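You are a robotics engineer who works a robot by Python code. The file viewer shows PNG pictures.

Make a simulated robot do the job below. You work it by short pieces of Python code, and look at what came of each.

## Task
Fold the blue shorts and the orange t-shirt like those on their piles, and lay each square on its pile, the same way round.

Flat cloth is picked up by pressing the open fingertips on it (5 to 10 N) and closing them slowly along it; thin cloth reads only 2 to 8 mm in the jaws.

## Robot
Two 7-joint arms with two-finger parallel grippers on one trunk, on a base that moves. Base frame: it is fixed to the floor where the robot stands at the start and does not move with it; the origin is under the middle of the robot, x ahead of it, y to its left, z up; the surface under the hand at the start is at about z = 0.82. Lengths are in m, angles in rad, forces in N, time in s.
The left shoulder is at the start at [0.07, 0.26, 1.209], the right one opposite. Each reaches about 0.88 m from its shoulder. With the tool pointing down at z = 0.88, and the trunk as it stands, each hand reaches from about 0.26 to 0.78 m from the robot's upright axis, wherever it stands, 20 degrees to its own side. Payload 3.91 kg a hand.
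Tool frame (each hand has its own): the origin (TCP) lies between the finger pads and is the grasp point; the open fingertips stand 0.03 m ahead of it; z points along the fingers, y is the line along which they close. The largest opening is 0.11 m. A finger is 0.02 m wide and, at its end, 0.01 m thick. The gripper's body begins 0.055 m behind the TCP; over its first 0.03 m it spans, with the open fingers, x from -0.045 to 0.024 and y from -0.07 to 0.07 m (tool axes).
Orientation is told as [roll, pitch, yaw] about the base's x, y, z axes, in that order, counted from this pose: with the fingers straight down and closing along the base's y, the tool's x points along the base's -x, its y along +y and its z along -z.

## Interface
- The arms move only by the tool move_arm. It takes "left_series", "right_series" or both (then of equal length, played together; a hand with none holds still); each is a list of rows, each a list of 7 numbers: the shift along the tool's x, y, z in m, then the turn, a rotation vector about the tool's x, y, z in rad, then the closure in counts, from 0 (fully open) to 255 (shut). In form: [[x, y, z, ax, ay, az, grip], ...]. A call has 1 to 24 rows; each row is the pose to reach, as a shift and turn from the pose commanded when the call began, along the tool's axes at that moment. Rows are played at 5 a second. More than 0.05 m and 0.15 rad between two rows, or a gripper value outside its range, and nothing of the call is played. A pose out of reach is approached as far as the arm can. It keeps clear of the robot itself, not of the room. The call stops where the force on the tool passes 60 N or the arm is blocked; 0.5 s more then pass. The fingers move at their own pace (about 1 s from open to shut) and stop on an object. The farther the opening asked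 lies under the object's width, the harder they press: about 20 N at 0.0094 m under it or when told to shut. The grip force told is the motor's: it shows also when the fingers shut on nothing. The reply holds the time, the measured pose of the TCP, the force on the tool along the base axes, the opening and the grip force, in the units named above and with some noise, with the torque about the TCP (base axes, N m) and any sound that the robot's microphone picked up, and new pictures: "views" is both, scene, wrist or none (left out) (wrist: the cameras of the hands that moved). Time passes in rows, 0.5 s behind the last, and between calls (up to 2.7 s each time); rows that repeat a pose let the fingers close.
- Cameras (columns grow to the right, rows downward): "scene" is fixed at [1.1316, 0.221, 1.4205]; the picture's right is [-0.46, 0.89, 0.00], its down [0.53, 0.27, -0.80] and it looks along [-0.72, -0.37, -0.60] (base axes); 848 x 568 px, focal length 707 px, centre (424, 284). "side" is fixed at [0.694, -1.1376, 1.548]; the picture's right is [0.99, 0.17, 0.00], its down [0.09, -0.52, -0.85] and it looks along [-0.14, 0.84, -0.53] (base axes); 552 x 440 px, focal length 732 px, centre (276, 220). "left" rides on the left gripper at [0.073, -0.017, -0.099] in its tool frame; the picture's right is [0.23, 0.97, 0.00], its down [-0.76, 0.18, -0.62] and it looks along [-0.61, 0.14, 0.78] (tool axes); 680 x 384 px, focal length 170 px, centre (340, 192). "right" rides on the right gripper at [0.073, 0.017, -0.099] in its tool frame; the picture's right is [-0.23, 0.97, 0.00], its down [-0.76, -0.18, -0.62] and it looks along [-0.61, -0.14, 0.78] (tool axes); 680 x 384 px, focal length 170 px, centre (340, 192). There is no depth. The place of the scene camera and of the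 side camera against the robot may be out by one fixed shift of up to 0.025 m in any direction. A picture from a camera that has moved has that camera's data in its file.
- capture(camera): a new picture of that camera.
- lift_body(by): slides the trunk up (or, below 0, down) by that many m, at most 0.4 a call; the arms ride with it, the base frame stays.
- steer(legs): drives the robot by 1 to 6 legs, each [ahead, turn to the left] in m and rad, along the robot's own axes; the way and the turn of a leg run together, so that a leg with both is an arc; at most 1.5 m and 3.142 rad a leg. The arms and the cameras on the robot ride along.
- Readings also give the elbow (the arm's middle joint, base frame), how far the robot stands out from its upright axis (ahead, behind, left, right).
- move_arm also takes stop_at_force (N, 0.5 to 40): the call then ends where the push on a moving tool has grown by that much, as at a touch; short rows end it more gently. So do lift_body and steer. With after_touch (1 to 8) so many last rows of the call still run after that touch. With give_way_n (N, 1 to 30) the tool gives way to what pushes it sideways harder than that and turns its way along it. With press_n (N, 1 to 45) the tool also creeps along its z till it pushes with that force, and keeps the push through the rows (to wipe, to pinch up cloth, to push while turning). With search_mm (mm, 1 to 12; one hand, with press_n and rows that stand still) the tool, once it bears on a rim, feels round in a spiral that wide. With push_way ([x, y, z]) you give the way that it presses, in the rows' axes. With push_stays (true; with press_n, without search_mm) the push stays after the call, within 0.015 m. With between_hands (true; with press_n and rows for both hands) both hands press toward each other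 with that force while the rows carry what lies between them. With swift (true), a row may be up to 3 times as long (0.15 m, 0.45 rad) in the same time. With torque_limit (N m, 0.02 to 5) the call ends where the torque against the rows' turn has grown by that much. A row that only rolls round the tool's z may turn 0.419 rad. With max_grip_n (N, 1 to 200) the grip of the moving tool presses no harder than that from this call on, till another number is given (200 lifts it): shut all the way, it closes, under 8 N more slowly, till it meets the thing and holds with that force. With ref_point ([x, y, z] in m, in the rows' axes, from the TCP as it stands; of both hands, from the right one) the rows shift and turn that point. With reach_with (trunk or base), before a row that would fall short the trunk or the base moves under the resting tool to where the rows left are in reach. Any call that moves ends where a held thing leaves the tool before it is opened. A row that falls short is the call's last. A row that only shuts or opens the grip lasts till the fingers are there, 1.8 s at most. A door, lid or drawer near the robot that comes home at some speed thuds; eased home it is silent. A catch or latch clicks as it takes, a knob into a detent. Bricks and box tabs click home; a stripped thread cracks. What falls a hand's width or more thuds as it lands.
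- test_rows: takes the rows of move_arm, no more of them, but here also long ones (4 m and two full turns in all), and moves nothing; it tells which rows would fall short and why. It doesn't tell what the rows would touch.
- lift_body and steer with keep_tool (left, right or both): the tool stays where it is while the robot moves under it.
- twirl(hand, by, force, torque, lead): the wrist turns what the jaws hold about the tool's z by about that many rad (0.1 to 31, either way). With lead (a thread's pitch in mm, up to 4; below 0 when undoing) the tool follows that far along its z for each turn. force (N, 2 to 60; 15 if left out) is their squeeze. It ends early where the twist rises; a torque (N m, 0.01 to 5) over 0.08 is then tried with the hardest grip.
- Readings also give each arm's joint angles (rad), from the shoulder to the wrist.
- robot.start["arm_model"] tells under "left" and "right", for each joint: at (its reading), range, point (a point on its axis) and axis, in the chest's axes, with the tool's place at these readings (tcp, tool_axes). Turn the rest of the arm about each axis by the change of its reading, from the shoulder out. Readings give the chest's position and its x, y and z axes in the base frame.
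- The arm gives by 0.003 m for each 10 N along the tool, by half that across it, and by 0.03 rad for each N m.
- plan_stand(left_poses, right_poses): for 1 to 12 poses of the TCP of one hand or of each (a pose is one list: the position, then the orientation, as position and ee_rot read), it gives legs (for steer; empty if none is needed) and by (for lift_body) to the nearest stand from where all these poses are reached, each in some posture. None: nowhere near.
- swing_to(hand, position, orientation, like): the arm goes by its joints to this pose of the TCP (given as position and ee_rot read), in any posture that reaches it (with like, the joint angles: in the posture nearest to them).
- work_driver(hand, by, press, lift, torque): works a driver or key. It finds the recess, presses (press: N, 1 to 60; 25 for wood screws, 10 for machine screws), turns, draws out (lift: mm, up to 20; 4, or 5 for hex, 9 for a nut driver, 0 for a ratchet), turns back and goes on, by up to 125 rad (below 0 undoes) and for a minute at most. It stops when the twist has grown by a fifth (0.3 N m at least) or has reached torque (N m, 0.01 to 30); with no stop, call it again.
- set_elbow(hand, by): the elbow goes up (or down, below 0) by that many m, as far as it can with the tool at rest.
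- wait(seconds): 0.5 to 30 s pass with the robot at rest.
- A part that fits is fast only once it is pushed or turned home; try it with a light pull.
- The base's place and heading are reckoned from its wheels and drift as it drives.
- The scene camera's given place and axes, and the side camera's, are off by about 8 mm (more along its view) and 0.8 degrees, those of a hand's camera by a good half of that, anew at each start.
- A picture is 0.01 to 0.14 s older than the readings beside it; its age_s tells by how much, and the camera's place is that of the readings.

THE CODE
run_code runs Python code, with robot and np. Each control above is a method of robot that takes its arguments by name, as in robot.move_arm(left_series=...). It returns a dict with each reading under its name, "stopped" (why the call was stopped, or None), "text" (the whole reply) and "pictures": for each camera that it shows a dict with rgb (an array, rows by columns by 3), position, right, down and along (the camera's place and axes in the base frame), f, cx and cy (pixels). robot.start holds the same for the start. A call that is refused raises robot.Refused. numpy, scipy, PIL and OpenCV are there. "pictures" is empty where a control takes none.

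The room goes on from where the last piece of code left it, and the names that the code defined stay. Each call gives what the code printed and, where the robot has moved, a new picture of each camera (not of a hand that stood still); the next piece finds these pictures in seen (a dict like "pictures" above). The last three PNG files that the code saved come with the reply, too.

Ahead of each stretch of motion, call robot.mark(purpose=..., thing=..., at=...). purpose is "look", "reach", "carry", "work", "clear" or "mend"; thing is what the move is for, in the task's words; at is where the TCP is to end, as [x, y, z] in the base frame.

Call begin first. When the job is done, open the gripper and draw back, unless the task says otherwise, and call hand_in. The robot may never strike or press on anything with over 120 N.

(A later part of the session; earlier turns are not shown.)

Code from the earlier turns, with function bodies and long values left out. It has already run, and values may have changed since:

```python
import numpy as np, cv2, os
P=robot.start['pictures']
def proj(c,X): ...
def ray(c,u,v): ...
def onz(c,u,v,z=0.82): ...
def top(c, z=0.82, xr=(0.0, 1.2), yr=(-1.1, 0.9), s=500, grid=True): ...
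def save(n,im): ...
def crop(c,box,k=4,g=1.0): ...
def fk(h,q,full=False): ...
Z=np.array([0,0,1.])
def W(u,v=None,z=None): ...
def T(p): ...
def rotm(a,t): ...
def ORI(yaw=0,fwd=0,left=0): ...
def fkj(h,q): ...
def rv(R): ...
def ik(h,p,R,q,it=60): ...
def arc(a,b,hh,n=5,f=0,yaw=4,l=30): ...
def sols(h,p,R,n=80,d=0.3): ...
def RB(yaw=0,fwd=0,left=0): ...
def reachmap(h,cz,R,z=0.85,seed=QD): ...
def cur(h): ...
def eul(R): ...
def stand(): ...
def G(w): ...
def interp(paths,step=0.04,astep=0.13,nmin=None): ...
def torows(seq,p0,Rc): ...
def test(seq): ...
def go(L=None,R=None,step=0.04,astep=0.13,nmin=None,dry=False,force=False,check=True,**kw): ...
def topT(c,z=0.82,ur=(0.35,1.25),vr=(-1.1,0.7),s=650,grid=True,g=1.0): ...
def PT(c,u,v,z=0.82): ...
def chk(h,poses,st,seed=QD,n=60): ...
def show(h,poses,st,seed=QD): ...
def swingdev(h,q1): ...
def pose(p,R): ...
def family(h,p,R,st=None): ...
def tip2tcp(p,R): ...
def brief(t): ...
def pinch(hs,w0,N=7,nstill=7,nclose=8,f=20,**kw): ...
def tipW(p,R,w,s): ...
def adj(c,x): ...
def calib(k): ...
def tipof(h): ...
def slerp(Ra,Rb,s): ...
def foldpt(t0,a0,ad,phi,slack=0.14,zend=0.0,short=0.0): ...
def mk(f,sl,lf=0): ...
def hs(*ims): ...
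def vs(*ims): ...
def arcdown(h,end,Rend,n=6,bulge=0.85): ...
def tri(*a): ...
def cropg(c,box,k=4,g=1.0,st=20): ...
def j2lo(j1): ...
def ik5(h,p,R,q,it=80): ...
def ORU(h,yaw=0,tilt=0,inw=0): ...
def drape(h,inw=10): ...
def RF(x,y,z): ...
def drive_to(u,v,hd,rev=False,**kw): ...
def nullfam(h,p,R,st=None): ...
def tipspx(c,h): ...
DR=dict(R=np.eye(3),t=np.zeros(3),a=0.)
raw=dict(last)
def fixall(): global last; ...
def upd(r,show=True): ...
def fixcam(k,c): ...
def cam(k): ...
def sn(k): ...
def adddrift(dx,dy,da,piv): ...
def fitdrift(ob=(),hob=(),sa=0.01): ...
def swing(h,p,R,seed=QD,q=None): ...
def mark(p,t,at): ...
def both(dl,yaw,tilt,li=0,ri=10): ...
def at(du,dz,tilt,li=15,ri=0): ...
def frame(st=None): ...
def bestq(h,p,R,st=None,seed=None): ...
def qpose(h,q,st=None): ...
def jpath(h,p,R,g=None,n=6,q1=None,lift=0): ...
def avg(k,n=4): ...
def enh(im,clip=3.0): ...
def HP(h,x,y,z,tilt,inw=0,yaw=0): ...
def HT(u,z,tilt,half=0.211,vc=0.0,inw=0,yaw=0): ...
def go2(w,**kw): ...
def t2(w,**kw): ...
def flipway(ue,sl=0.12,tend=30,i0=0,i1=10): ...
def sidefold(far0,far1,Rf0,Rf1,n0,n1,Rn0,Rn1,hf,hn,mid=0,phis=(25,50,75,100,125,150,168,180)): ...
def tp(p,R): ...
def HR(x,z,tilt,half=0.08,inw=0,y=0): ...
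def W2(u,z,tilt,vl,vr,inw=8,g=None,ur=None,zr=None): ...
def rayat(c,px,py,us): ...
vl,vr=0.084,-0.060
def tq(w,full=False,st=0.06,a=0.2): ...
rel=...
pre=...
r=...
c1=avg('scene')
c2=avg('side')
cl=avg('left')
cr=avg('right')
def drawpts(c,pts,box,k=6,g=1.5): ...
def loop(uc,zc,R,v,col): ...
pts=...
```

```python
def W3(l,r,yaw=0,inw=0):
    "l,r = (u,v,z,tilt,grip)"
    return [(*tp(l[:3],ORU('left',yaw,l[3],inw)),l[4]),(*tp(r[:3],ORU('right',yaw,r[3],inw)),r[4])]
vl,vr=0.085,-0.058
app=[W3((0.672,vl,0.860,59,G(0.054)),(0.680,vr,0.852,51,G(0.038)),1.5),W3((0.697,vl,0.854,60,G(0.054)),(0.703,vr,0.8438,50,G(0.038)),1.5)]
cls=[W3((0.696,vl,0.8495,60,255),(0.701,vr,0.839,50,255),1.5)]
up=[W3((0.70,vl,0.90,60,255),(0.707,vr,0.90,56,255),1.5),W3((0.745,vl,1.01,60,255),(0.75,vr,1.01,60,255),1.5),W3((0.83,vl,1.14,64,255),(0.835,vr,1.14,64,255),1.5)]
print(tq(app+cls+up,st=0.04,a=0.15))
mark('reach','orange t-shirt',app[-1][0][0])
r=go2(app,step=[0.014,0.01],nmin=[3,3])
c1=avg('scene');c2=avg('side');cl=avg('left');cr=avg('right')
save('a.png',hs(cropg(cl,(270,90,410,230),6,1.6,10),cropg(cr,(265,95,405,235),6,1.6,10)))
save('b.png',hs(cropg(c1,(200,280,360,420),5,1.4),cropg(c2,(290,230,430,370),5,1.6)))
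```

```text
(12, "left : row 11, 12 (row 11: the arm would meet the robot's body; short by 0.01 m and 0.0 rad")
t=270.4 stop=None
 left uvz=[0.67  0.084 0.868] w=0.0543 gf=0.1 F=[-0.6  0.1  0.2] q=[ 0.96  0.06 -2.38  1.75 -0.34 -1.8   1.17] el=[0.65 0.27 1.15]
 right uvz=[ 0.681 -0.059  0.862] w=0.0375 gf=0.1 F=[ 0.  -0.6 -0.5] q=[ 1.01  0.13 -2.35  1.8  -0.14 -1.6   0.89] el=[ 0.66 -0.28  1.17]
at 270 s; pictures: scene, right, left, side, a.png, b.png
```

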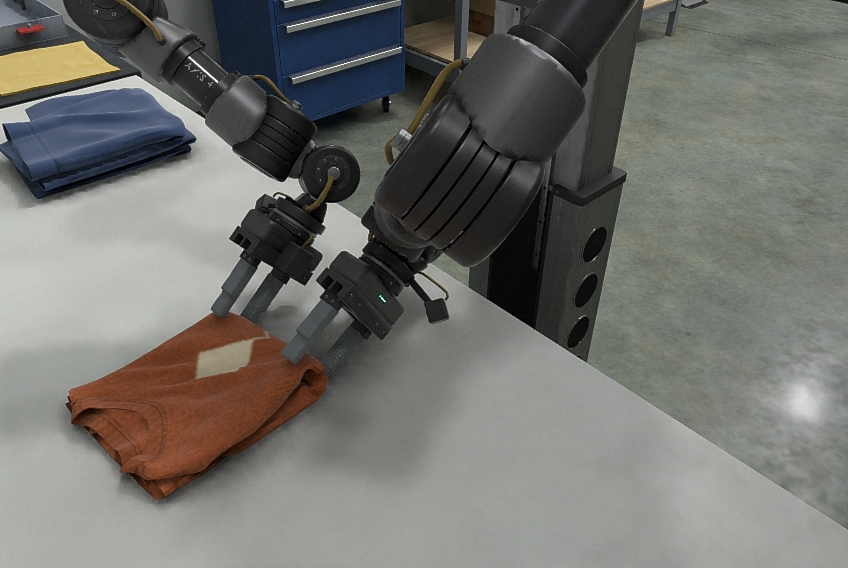

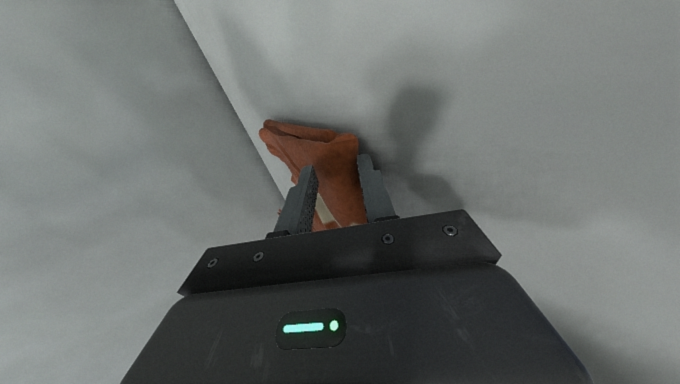

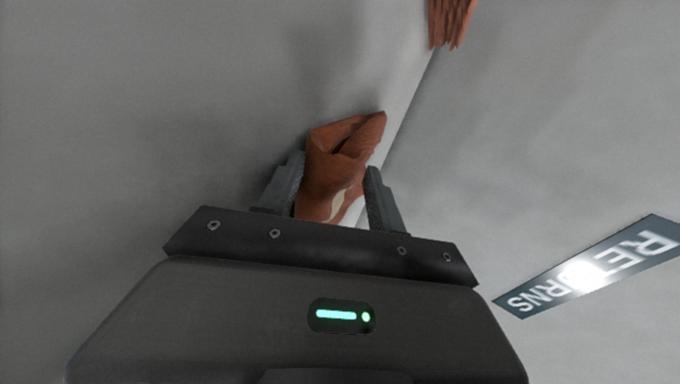

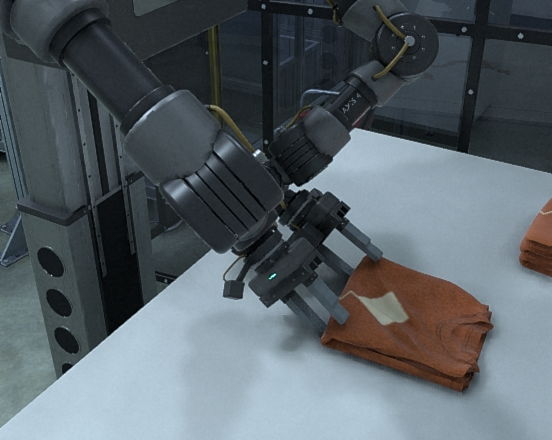

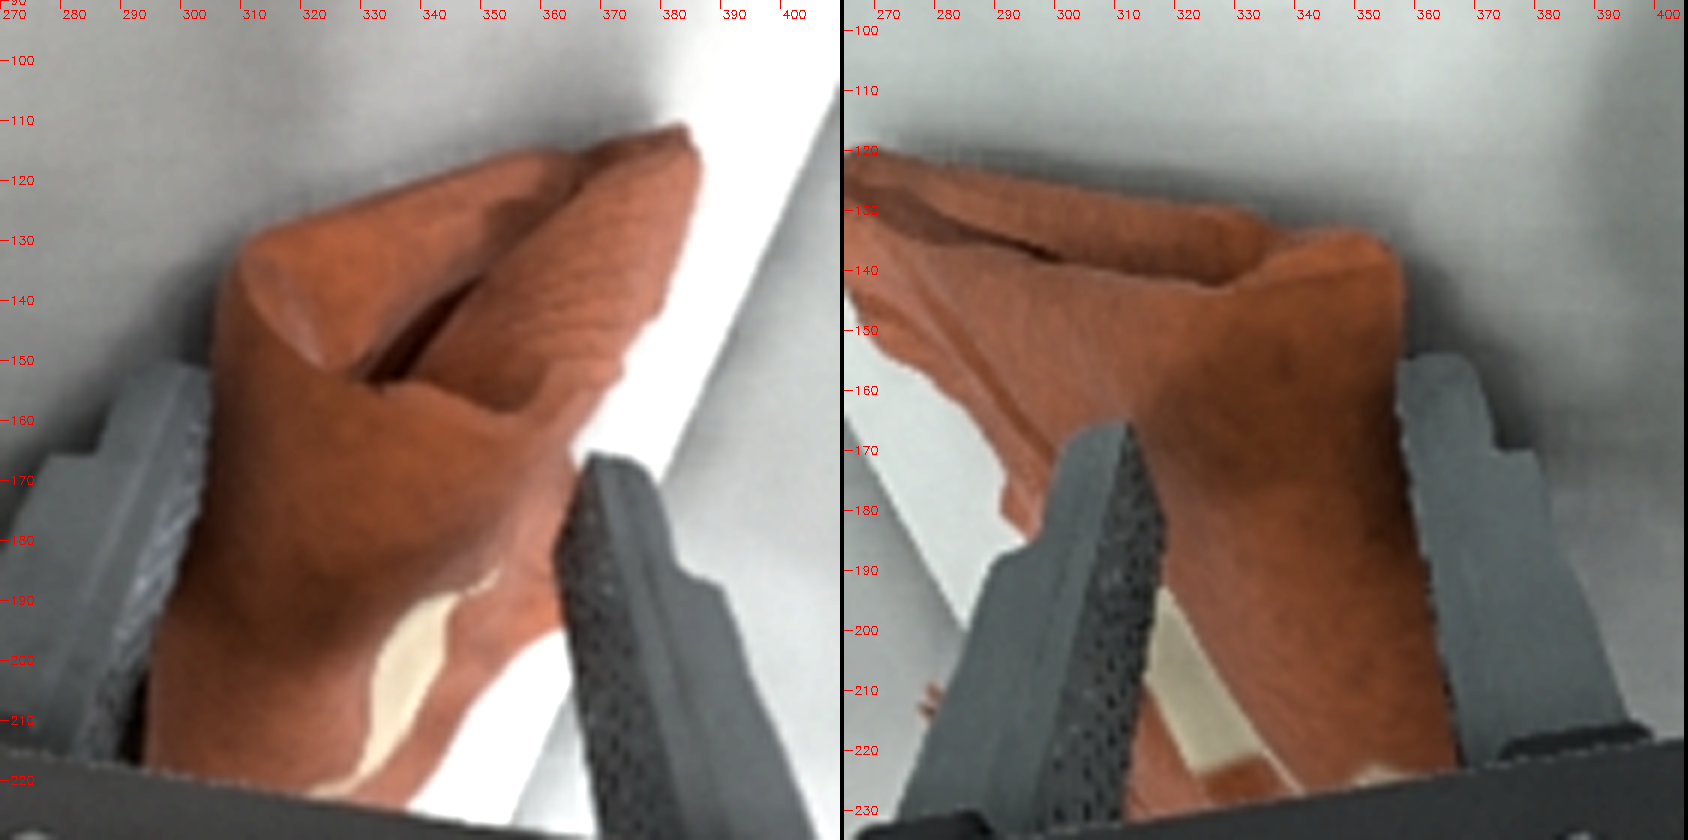

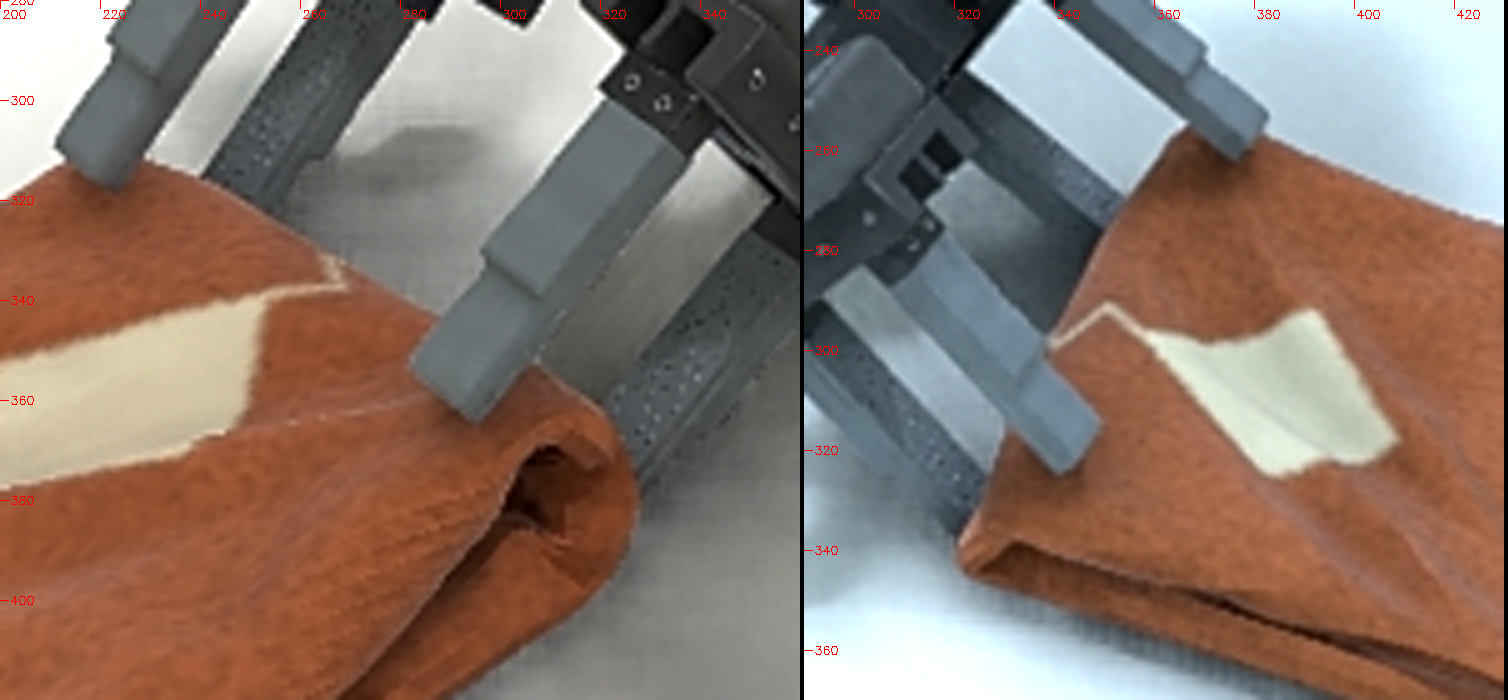

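```python
mark('work','orange t-shirt',cls[-1][0][0])
cls=[W3((0.698,vl,0.8515,59,G(0.028)),(0.705,vr,0.840,45,G(0.022)),1.5),W3((0.698,vl,0.848,59,255),(0.704,vr,0.8365,45,255),1.5)]
r=go2(cls+[cls[-1]],nmin=[4,4,2])
c1=avg('scene');c2=avg('side');cl=avg('left');cr=avg('right')
save('a.png',hs(cropg(cl,(270,90,410,230),6,1.6,10),cropg(cr,(265,95,405,235),6,1.6,10)))
save('b.png',hs(cropg(c1,(50,260,380,520),3,1.3),cropg(c2,(280,220,520,400),3,1.6)))
```

```text
t=273.7 stop=None
 left uvz=[0.672 0.084 0.864] w=0.0081 gf=17.5 F=[-0.4 -0.5  0.1] q=[ 0.96  0.06 -2.37  1.74 -0.34 -1.78  1.15] el=[0.65 0.27 1.15]
 right uvz=[ 0.682 -0.059  0.858] w=0.0072 gf=17.8 F=[-0.4  0.   1.4] q=[ 0.97  0.21 -2.23  1.81 -0.16 -1.52  0.79] el=[ 0.65 -0.3   1.16]
  left_mean force: [-0.58, -0.17, 0.05]
  right_mean force: [-0.34, -0.04, 1.14]
at 274 s; pictures: scene, right, left, side, a.png, b.png
```

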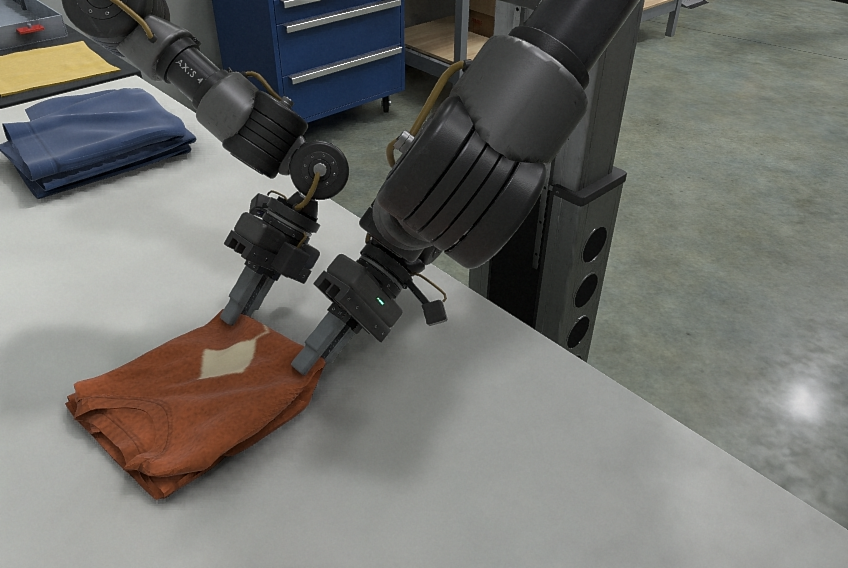

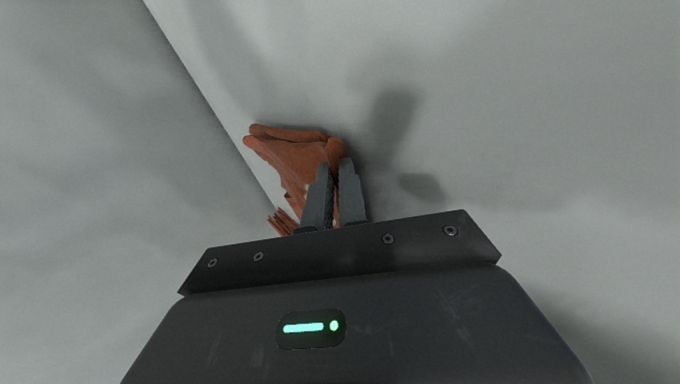

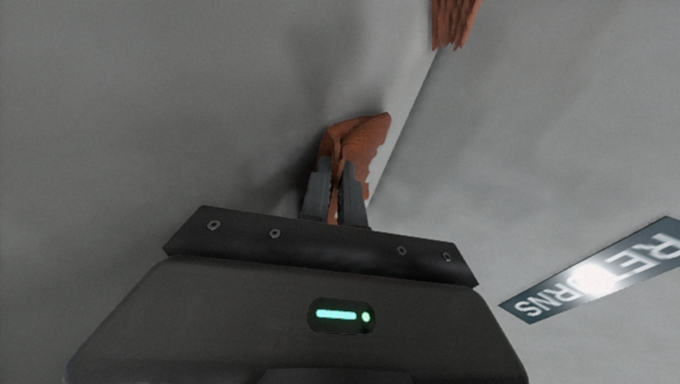

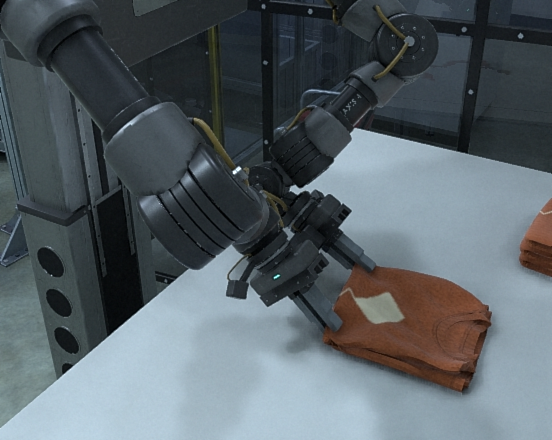

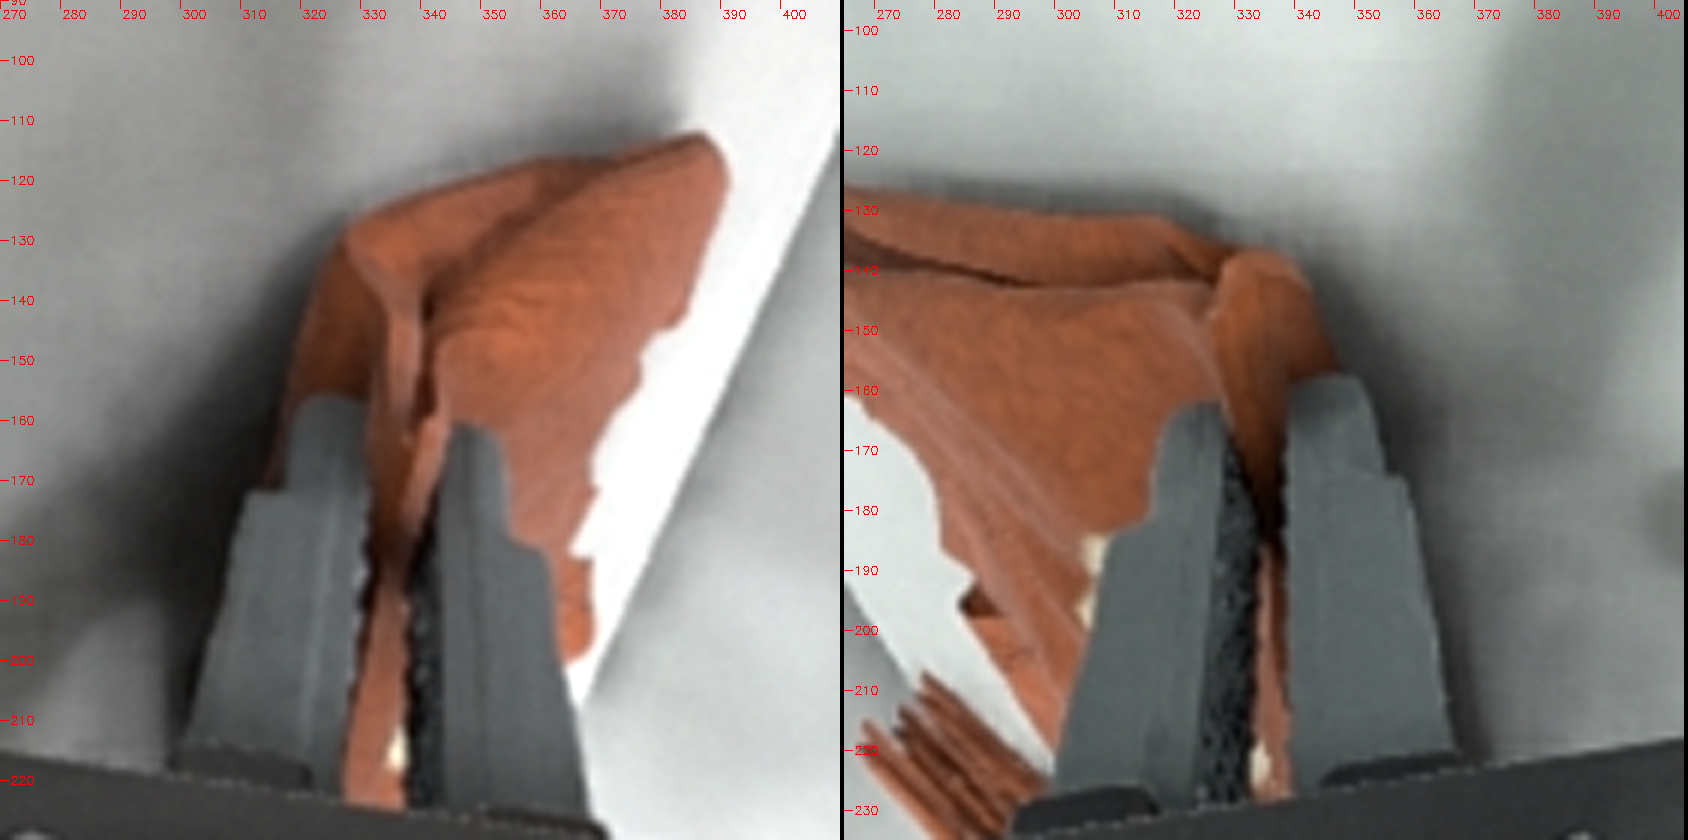

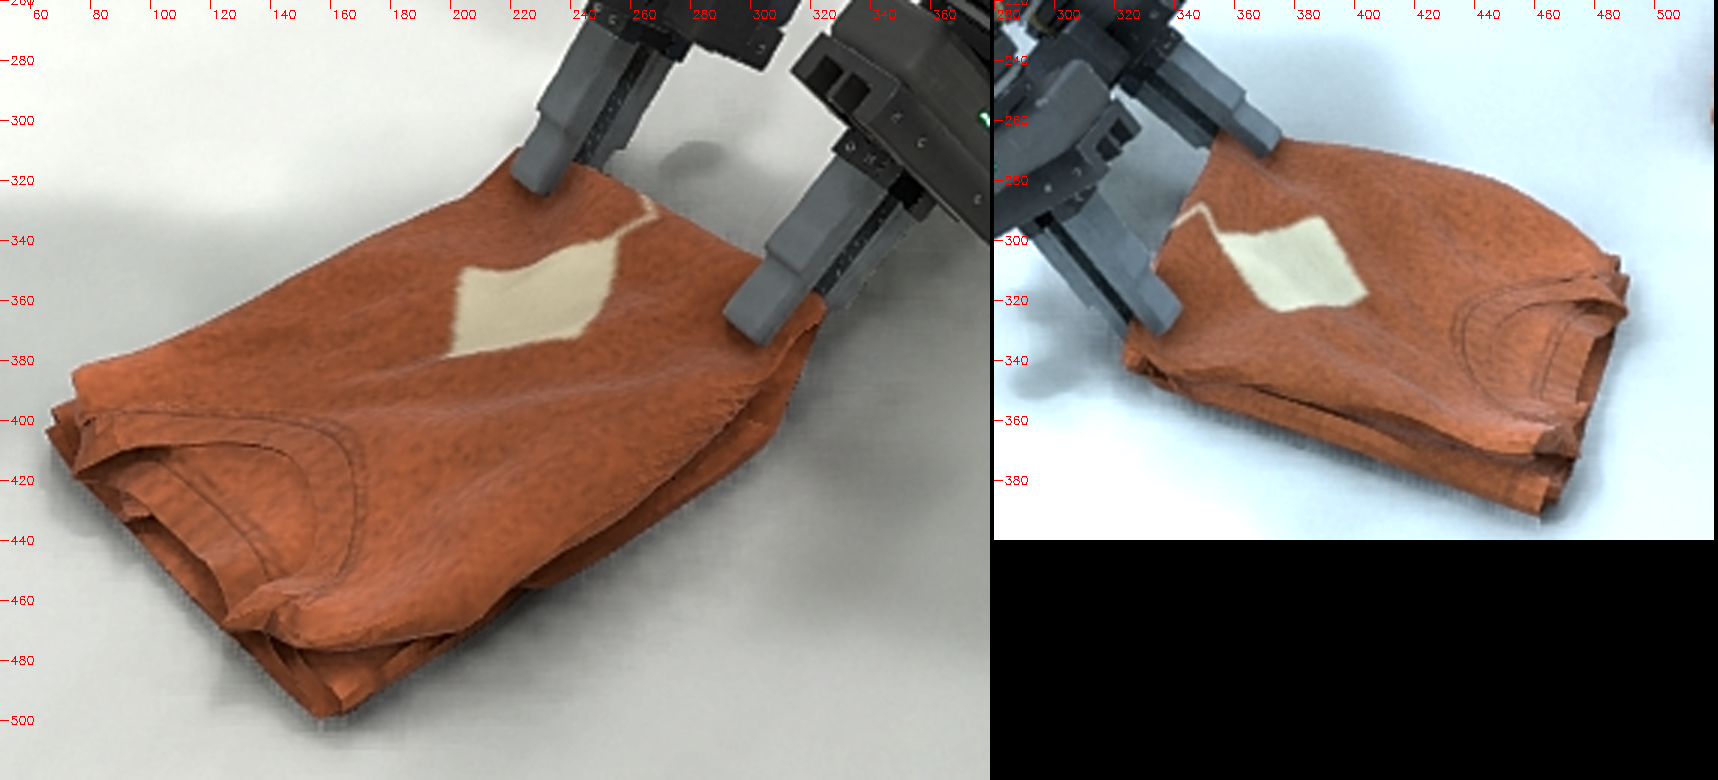

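```python
print('shorts pile',[PT(c1,*p,z) for p,z in (((195,140),0.85),((37,197),0.82),((190,150),0.82))])
up=[W3((0.705,vl,0.89,59,255),(0.711,vr,0.885,51,255),1.5),W3((0.755,vl,1.0,59,255),(0.76,vr,1.0,58,255),1.5),W3((0.855,vl,1.125,60,255),(0.859,vr,1.125,60,255),1.5)]
s=tq(up,st=0.03,a=0.15);print(s)
if s[1]=='ok':
    mark('carry','orange t-shirt',up[-1][0][0])
    r=go2(up,step=[0.018,0.027,0.027])
    c1=avg('scene');c2=avg('side');cl=avg('left');cr=avg('right')
    save('a.png',vs(cv2.resize(enh(cl['rgb'][:270]),None,fx=2,fy=2),cv2.resize(enh(cr['rgb'][:270]),None,fx=2,fy=2)))
```

```text
shorts pile [array([ 0.492, -0.53 ,  0.85 ]), array([ 0.759, -0.579,  0.82 ]), array([ 0.492, -0.559,  0.82 ])]
(13, 'ok')
t=277.1 stop=None
 left uvz=[0.829 0.086 1.139] w=0.0081 gf=18.0 F=[-0.3 -0.3 -0.3] q=[ 0.99  0.4  -1.44  2.13 -0.02 -1.74 -0.1 ] el=[0.66 0.39 1.19]
 right uvz=[ 0.834 -0.059  1.139] w=0.0069 gf=17.0 F=[-0.   0.3 -1. ] q=[ 1.    0.41 -1.46  2.12  0.09 -1.68 -0.2 ] el=[ 0.66 -0.37  1.2 ]
at 278 s; pictures: scene, right, left, side, a.png
```

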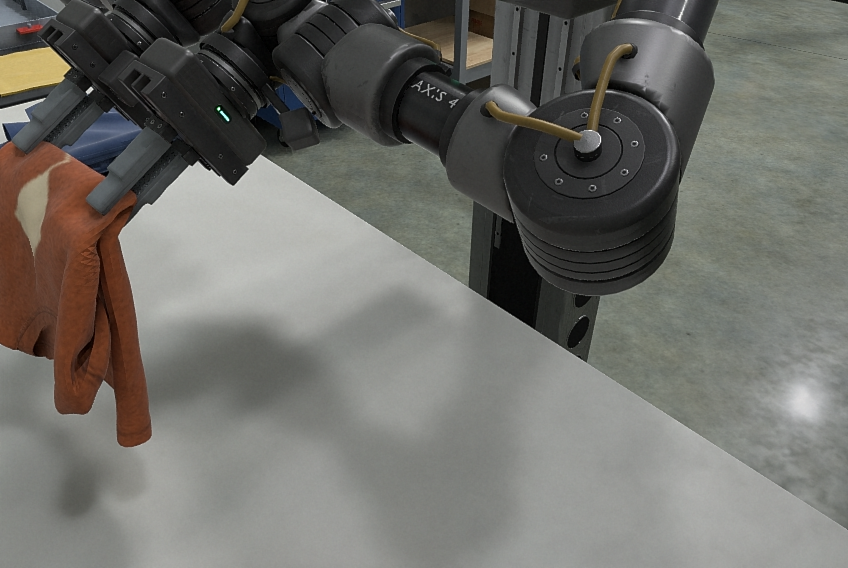

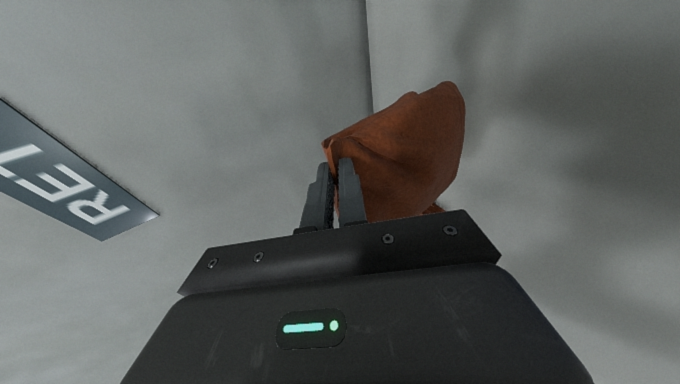

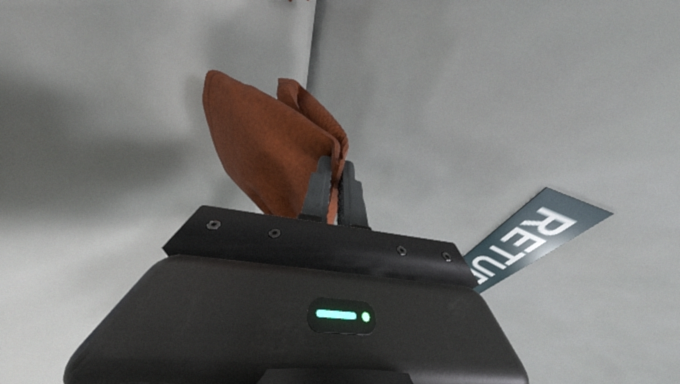

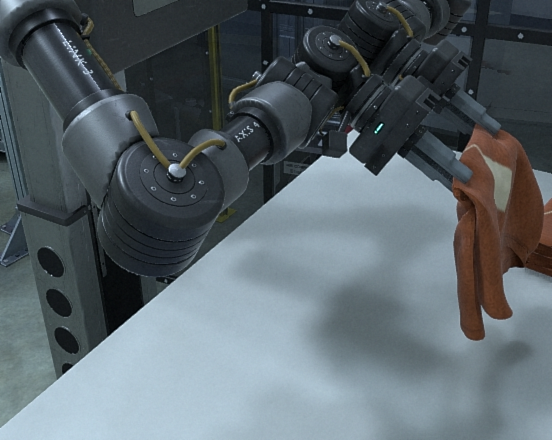

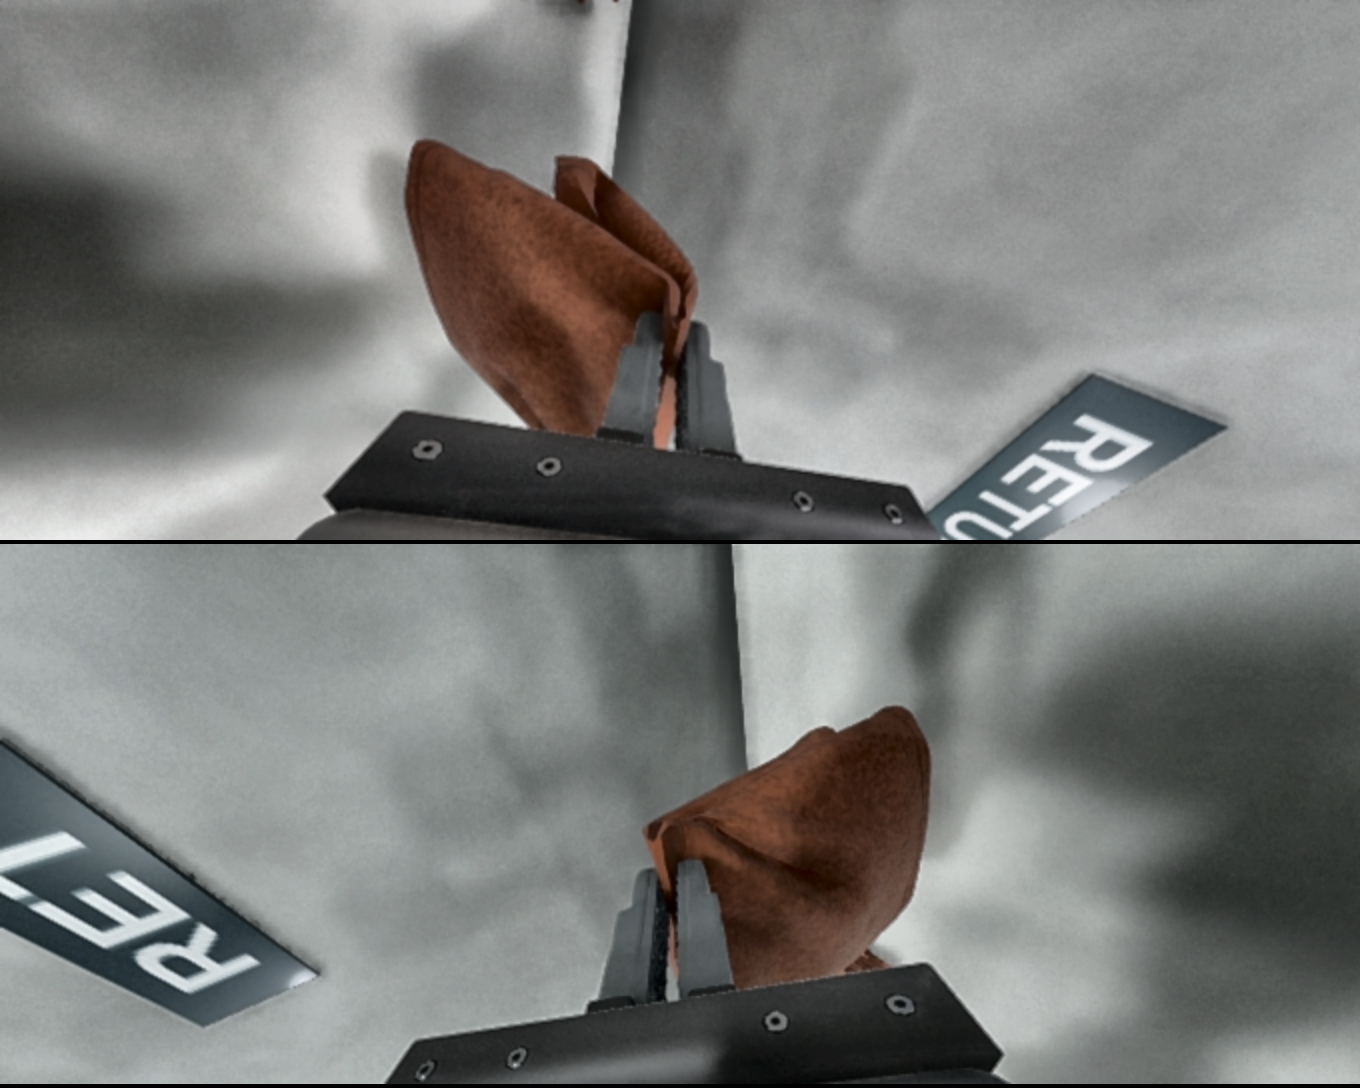

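```python
print('hemL',tri((c1,133,446),(cl,212,70)),'hemR',tri((c2,474,340),(cr,448,82)))
print('shL',tri((c1,72,413),(cl,285,79)),'shR',tri((c2,497,320),(cr,412,93)))
pc=W([1.0,0.35,0.875]);good=[]
def chkcam(n,c):
    try:
        uv,d=proj(c,pc);H,Wd=c['rgb'].shape[:2]
        if d>0 and 0<uv[0]<Wd and 0<uv[1]<H:
            col=c['rgb'][int(uv[1]),int(uv[0])].astype(int)
            print(n,np.round(T(c['position']),2),np.round(uv),col);good.append((n,c))
    except Exception as e: pass
for n,v in list(globals().items()):
    if isinstance(v,dict) and 'rgb' in v: chkcam(n,v)
    elif isinstance(v,dict):
        for k,x in v.items():
            if isinstance(x,dict) and 'rgb' in x: chkcam('%s[%s]'%(n,k),x)
import glob,os;print(sorted(glob.glob('*.png'))[:50])
```

```text
hemL (array([0.892, 0.107, 0.902]), np.float64(0.004)) hemR (array([ 0.907, -0.072,  0.916]), np.float64(0.0015))
shL (array([0.93 , 0.122, 0.987]), np.float64(0.002)) shR (array([ 0.93 , -0.069,  0.958]), np.float64(0.0021))
seen[right] [ 0.72 -0.13  1.17] [400. 216.] [53 31 20]
P[right] [ 0.46 -0.28  1.17] [495. 275.] [41 43 42]
P[left] [0.37 0.11 1.26] [304. 257.] [58 58 60]
A [0.47 0.13 0.98] [386. 284.] [46 45 44]
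B [0.72 0.18 0.96] [461. 219.] [34 36 34]
P1[left] [ 0.61 -0.21  1.44] [493. 169.] [208 190 169]
P2[left] [ 0.82 -0.03  1.06] [507. 216.] [208 194 171]
P3[right] [ 0.47 -0.3   1.02] [535. 190.] [140 121 106]
P3[left] [ 0.82 -0.03  1.06] [507. 216.] [199 185 163]
P4[left] [ 0.82 -0.35  1.04] [651. 225.] [214 187 166]
P5[right] [ 0.32 -0.83  1.02] [352. 274.] [14 15 15]
H[left] [0.41 0.36 1.05] [211. 153.] [218 197 175]
H[right] [0.57 0.1  1.05] [340. 194.] [46 50 50]
H2[right] [0.62 0.23 1.05] [272. 183.] [158 152 132]
H2[left] [0.42 0.47 1.05] [ 84. 103.] [189 169 149]
H3[left] [0.45 0.41 1.01] [212. 250.] [ 9 10  9]
H3[right] [0.64 0.16 1.  ] [214. 191.] [174 167 146]
cs[right] [0.73 0.07 0.94] [553. 191.] [173 157 138]
cr [ 0.74 -0.14  1.17] [407. 222.] [30 31 31]
['a.png', 'b.png', 'c.png', 't_right.png', 't_scene.png', 't_side.png']
at 278 s; pictures: none, as the robot has not moved
```

```python
gd=dict(good)
def pv(c,z=0.875): return topT(c,z,(0.83,1.19),(0.18,0.52),1500,g=1.0)
names=['P1[left]','P2[left]','P3[right]','H[left]','H2[right]','H3[right]','H2[left]','cs[right]']
ims=[pv(gd[n]) for n in names]
for n,i in zip(names,ims): cv2.putText(i,n,(200,530),0,0.6,(0,0,255),2)
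save('a.png',vs(hs(*ims[:4]),hs(*ims[4:])))
print(DR)
print([ (n,list(gd[n].keys())) for n in names[:4]])
```

```text
{'R': array([[ 0.99992337,  0.0123797 ,  0.        ],
       [-0.0123797 ,  0.99992337,  0.        ],
       [ 0.        ,  0.        ,  1.        ]]), 't': array([ 0.02678877, -0.00138148,  0.        ]), 'a': np.float64(-0.01238001475163741)}
[('P1[left]', ['position', 'right', 'down', 'along', 'f', 'cx', 'cy', 'age_s', 'rgb']), ('P2[left]', ['position', 'right', 'down', 'along', 'f', 'cx', 'cy', 'age_s', 'rgb']), ('P3[right]', ['position', 'right', 'down', 'along', 'f', 'cx', 'cy', 'age_s', 'rgb']), ('H[left]', ['position', 'right', 'down', 'along', 'f', 'cx', 'cy', 'age_s', 'rgb'])]
at 278 s; pictures: none, as the robot has not moved
```

```python
save('p1.png',vs(hs(*ims[:3]),hs(*ims[3:6])))
save('p2.png',hs(*ims[6:]))
```

```text
at 278 s; pictures: p1.png, p2.png
```

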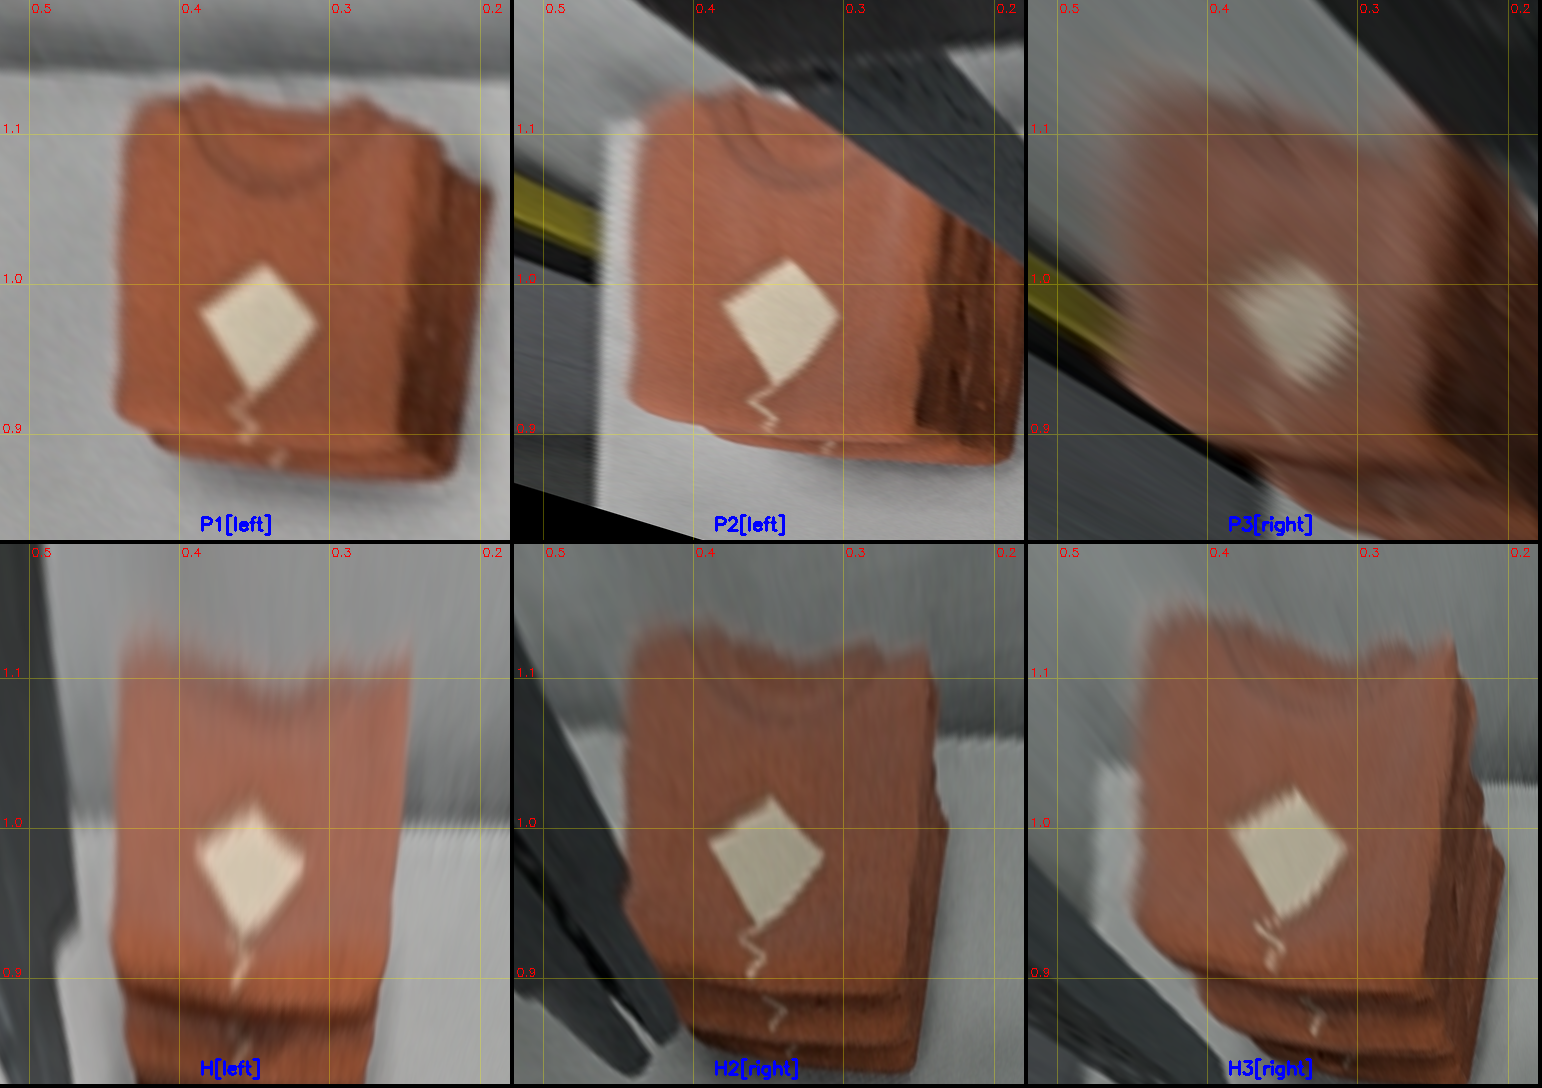

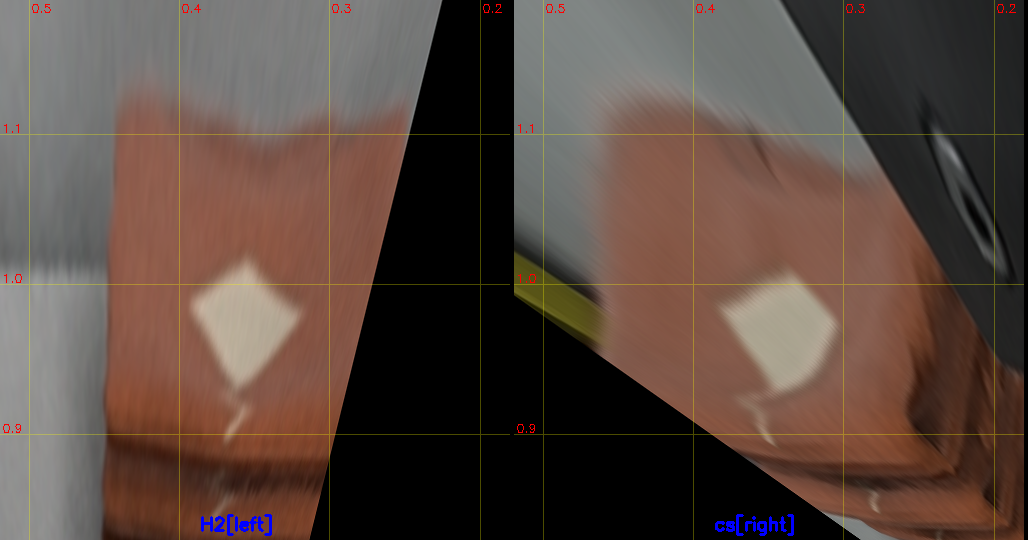

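```python
YAW=-3.8;HALF=0.0715
ax=np.array([np.cos(np.radians(YAW)),np.sin(np.radians(YAW)),0]);END=np.array([0.918,0.346,0])
def DP(s,z,tilt,g=None,dv=0,yaw=None):
    p=END+ax*s;w=HT(p[0],z,tilt,HALF,p[1]+dv,0,YAW if yaw is None else yaw);return [(a,b,g) for a,b in w]
drape=[DP(0.16,1.115,58),DP(0.145,1.075,58),DP(0.085,1.005,58),DP(0.035,0.945,60),DP(0.0,0.893,60),DP(-0.05,0.91,60)]
def remap(w,st):
    s0=stand();Ra=rotm(Z,np.radians(s0[2]-st[2]));dz=s0[3]-st[3] if len(st)>3 else 0
    f=lambda p,R,g:(Ra@(np.array(p)-[st[0],st[1],0])+[s0[0],s0[1],dz],Ra@R,g)
    return [[f(*x[0]),f(*x[1])] for x in w]
for st in ((0.33,0.05,24),(0.33,0.12,20),(0.33,0.2,14),(0.33,0.3,3),(0.30,0.33,0)):
    print(st,tq(remap(drape,st),st=0.04,a=0.15))
```

```text
(0.33, 0.05, 24) (18, 'ok')
(0.33, 0.12, 20) (18, 'ok')
(0.33, 0.2, 14) (17, 'ok')
(0.33, 0.3, 3) (16, 'ok')
(0.3, 0.33, 0) (17, 'ok')
at 278 s; pictures: scene, side
```

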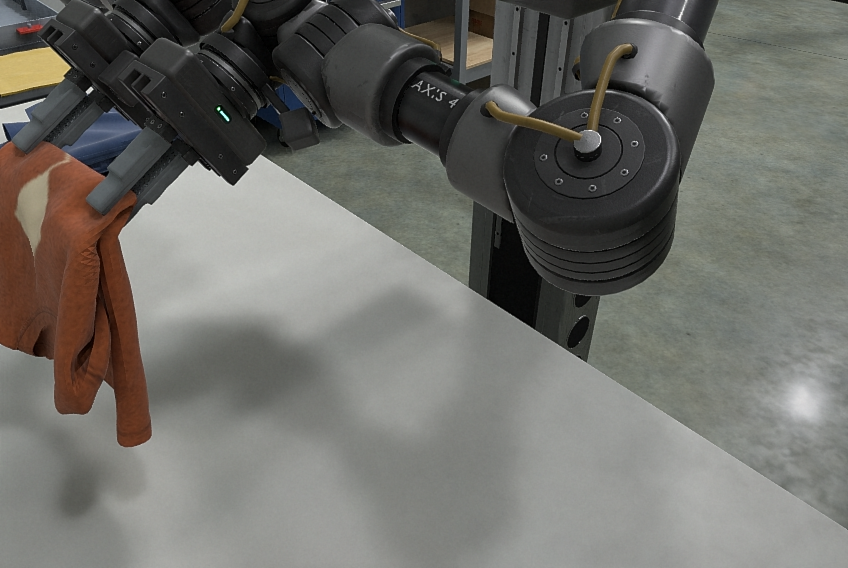

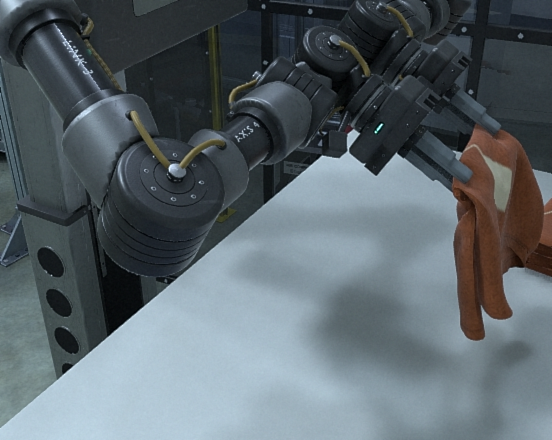

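```python
drape=[DP(0.175,1.12,58),DP(0.16,1.08,58),DP(0.085,1.005,58),DP(0.035,0.945,60),DP(0.0,0.888,60),DP(-0.06,0.90,60)]
for st in ((0.33,0.026,20),(0.33,0.026,24),(0.33,0.026,28),(0.31,0.02,24),(0.287,0.016,25)):
    print(st,tq(remap(drape,st),st=0.04,a=0.15))
print(T(P['scene']['position']))
```

```text
(0.33, 0.026, 20) (19, 'ok')
(0.33, 0.026, 24) (19, 'ok')
(0.33, 0.026, 28) (19, 'ok')
(0.31, 0.02, 24) (19, 'ok')
(0.287, 0.016, 25) (20, 'left : row 9, 10, 11 (row 9: the arm is stretched; short by 0.016 m and 0.017 rad')
[0.98464234 0.59986584 1.4205    ]
at 278 s; pictures: scene, side
```

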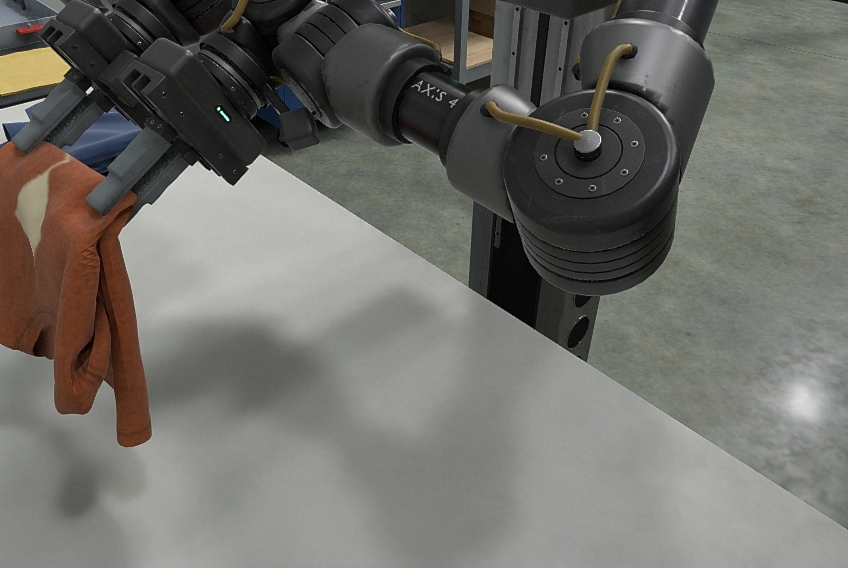

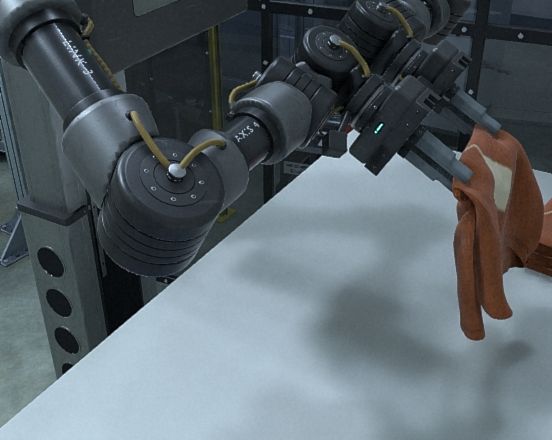

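```python
mark('carry','orange t-shirt',[0.85,0.30,1.139])
r=upd(robot.steer(legs=[[0.043,float(np.radians(23))]]));print(np.round(stand(),3),tipof('left'),tipof('right'))
c1=avg('scene');c2=avg('side');cl=avg('left');cr=avg('right')
tpx={}
for k,c in (('scene',c1),('side',c2)):
    for h in ('left','right'): tpx[k,h]=tipspx(c,h);print(k,h,tpx[k,h])
def around(c,p,r=35,k=6,g=1.5):
    H,Wd=c['rgb'].shape[:2];x,y=int(p[0]),int(p[1]);x=min(max(x,r),Wd-r);y=min(max(y,r),H-r)
    return cropg(c,(x-r,y-r,x+r,y+r),k,g,10)
save('a.png',vs(hs(around(c1,tpx['scene','left'][0],45,6),around(c1,tpx['scene','right'][0],45,6)),hs(around(c2,tpx['side','left'][0],30,9),around(c2,tpx['side','right'][0],30,9))))
```

```text
t=280.7 stop=None
 left uvz=[0.791 0.313 1.14 ] w=0.0078 gf=17.9 F=[-0.6 -0.5 -0.4] q=[ 1.    0.4  -1.44  2.12 -0.02 -1.74 -0.08] el=[0.51 0.52 1.2 ]
 right uvz=[0.856 0.183 1.139] w=0.0069 gf=16.7 F=[ 0.2 -0.2 -0.9] q=[ 1.    0.41 -1.46  2.12  0.08 -1.68 -0.2 ] el=[ 0.83 -0.17  1.2 ]
[3.2800e-01 2.0000e-02 2.4232e+01 1.3880e+00] [0.81420547 0.32472468 1.12454722] [0.87891344 0.19469453 1.12371342]
scene left [[326.6, 339.2], [335.1, 348.8]]
scene right [[139.9, 299.0], [125.8, 289.2]]
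side left [[513.5, 68.7], [506.1, 77.9]]
side right [[527.7, 115.7], [535.8, 106.3]]
at 281 s; pictures: scene, right, left, side, a.png
```

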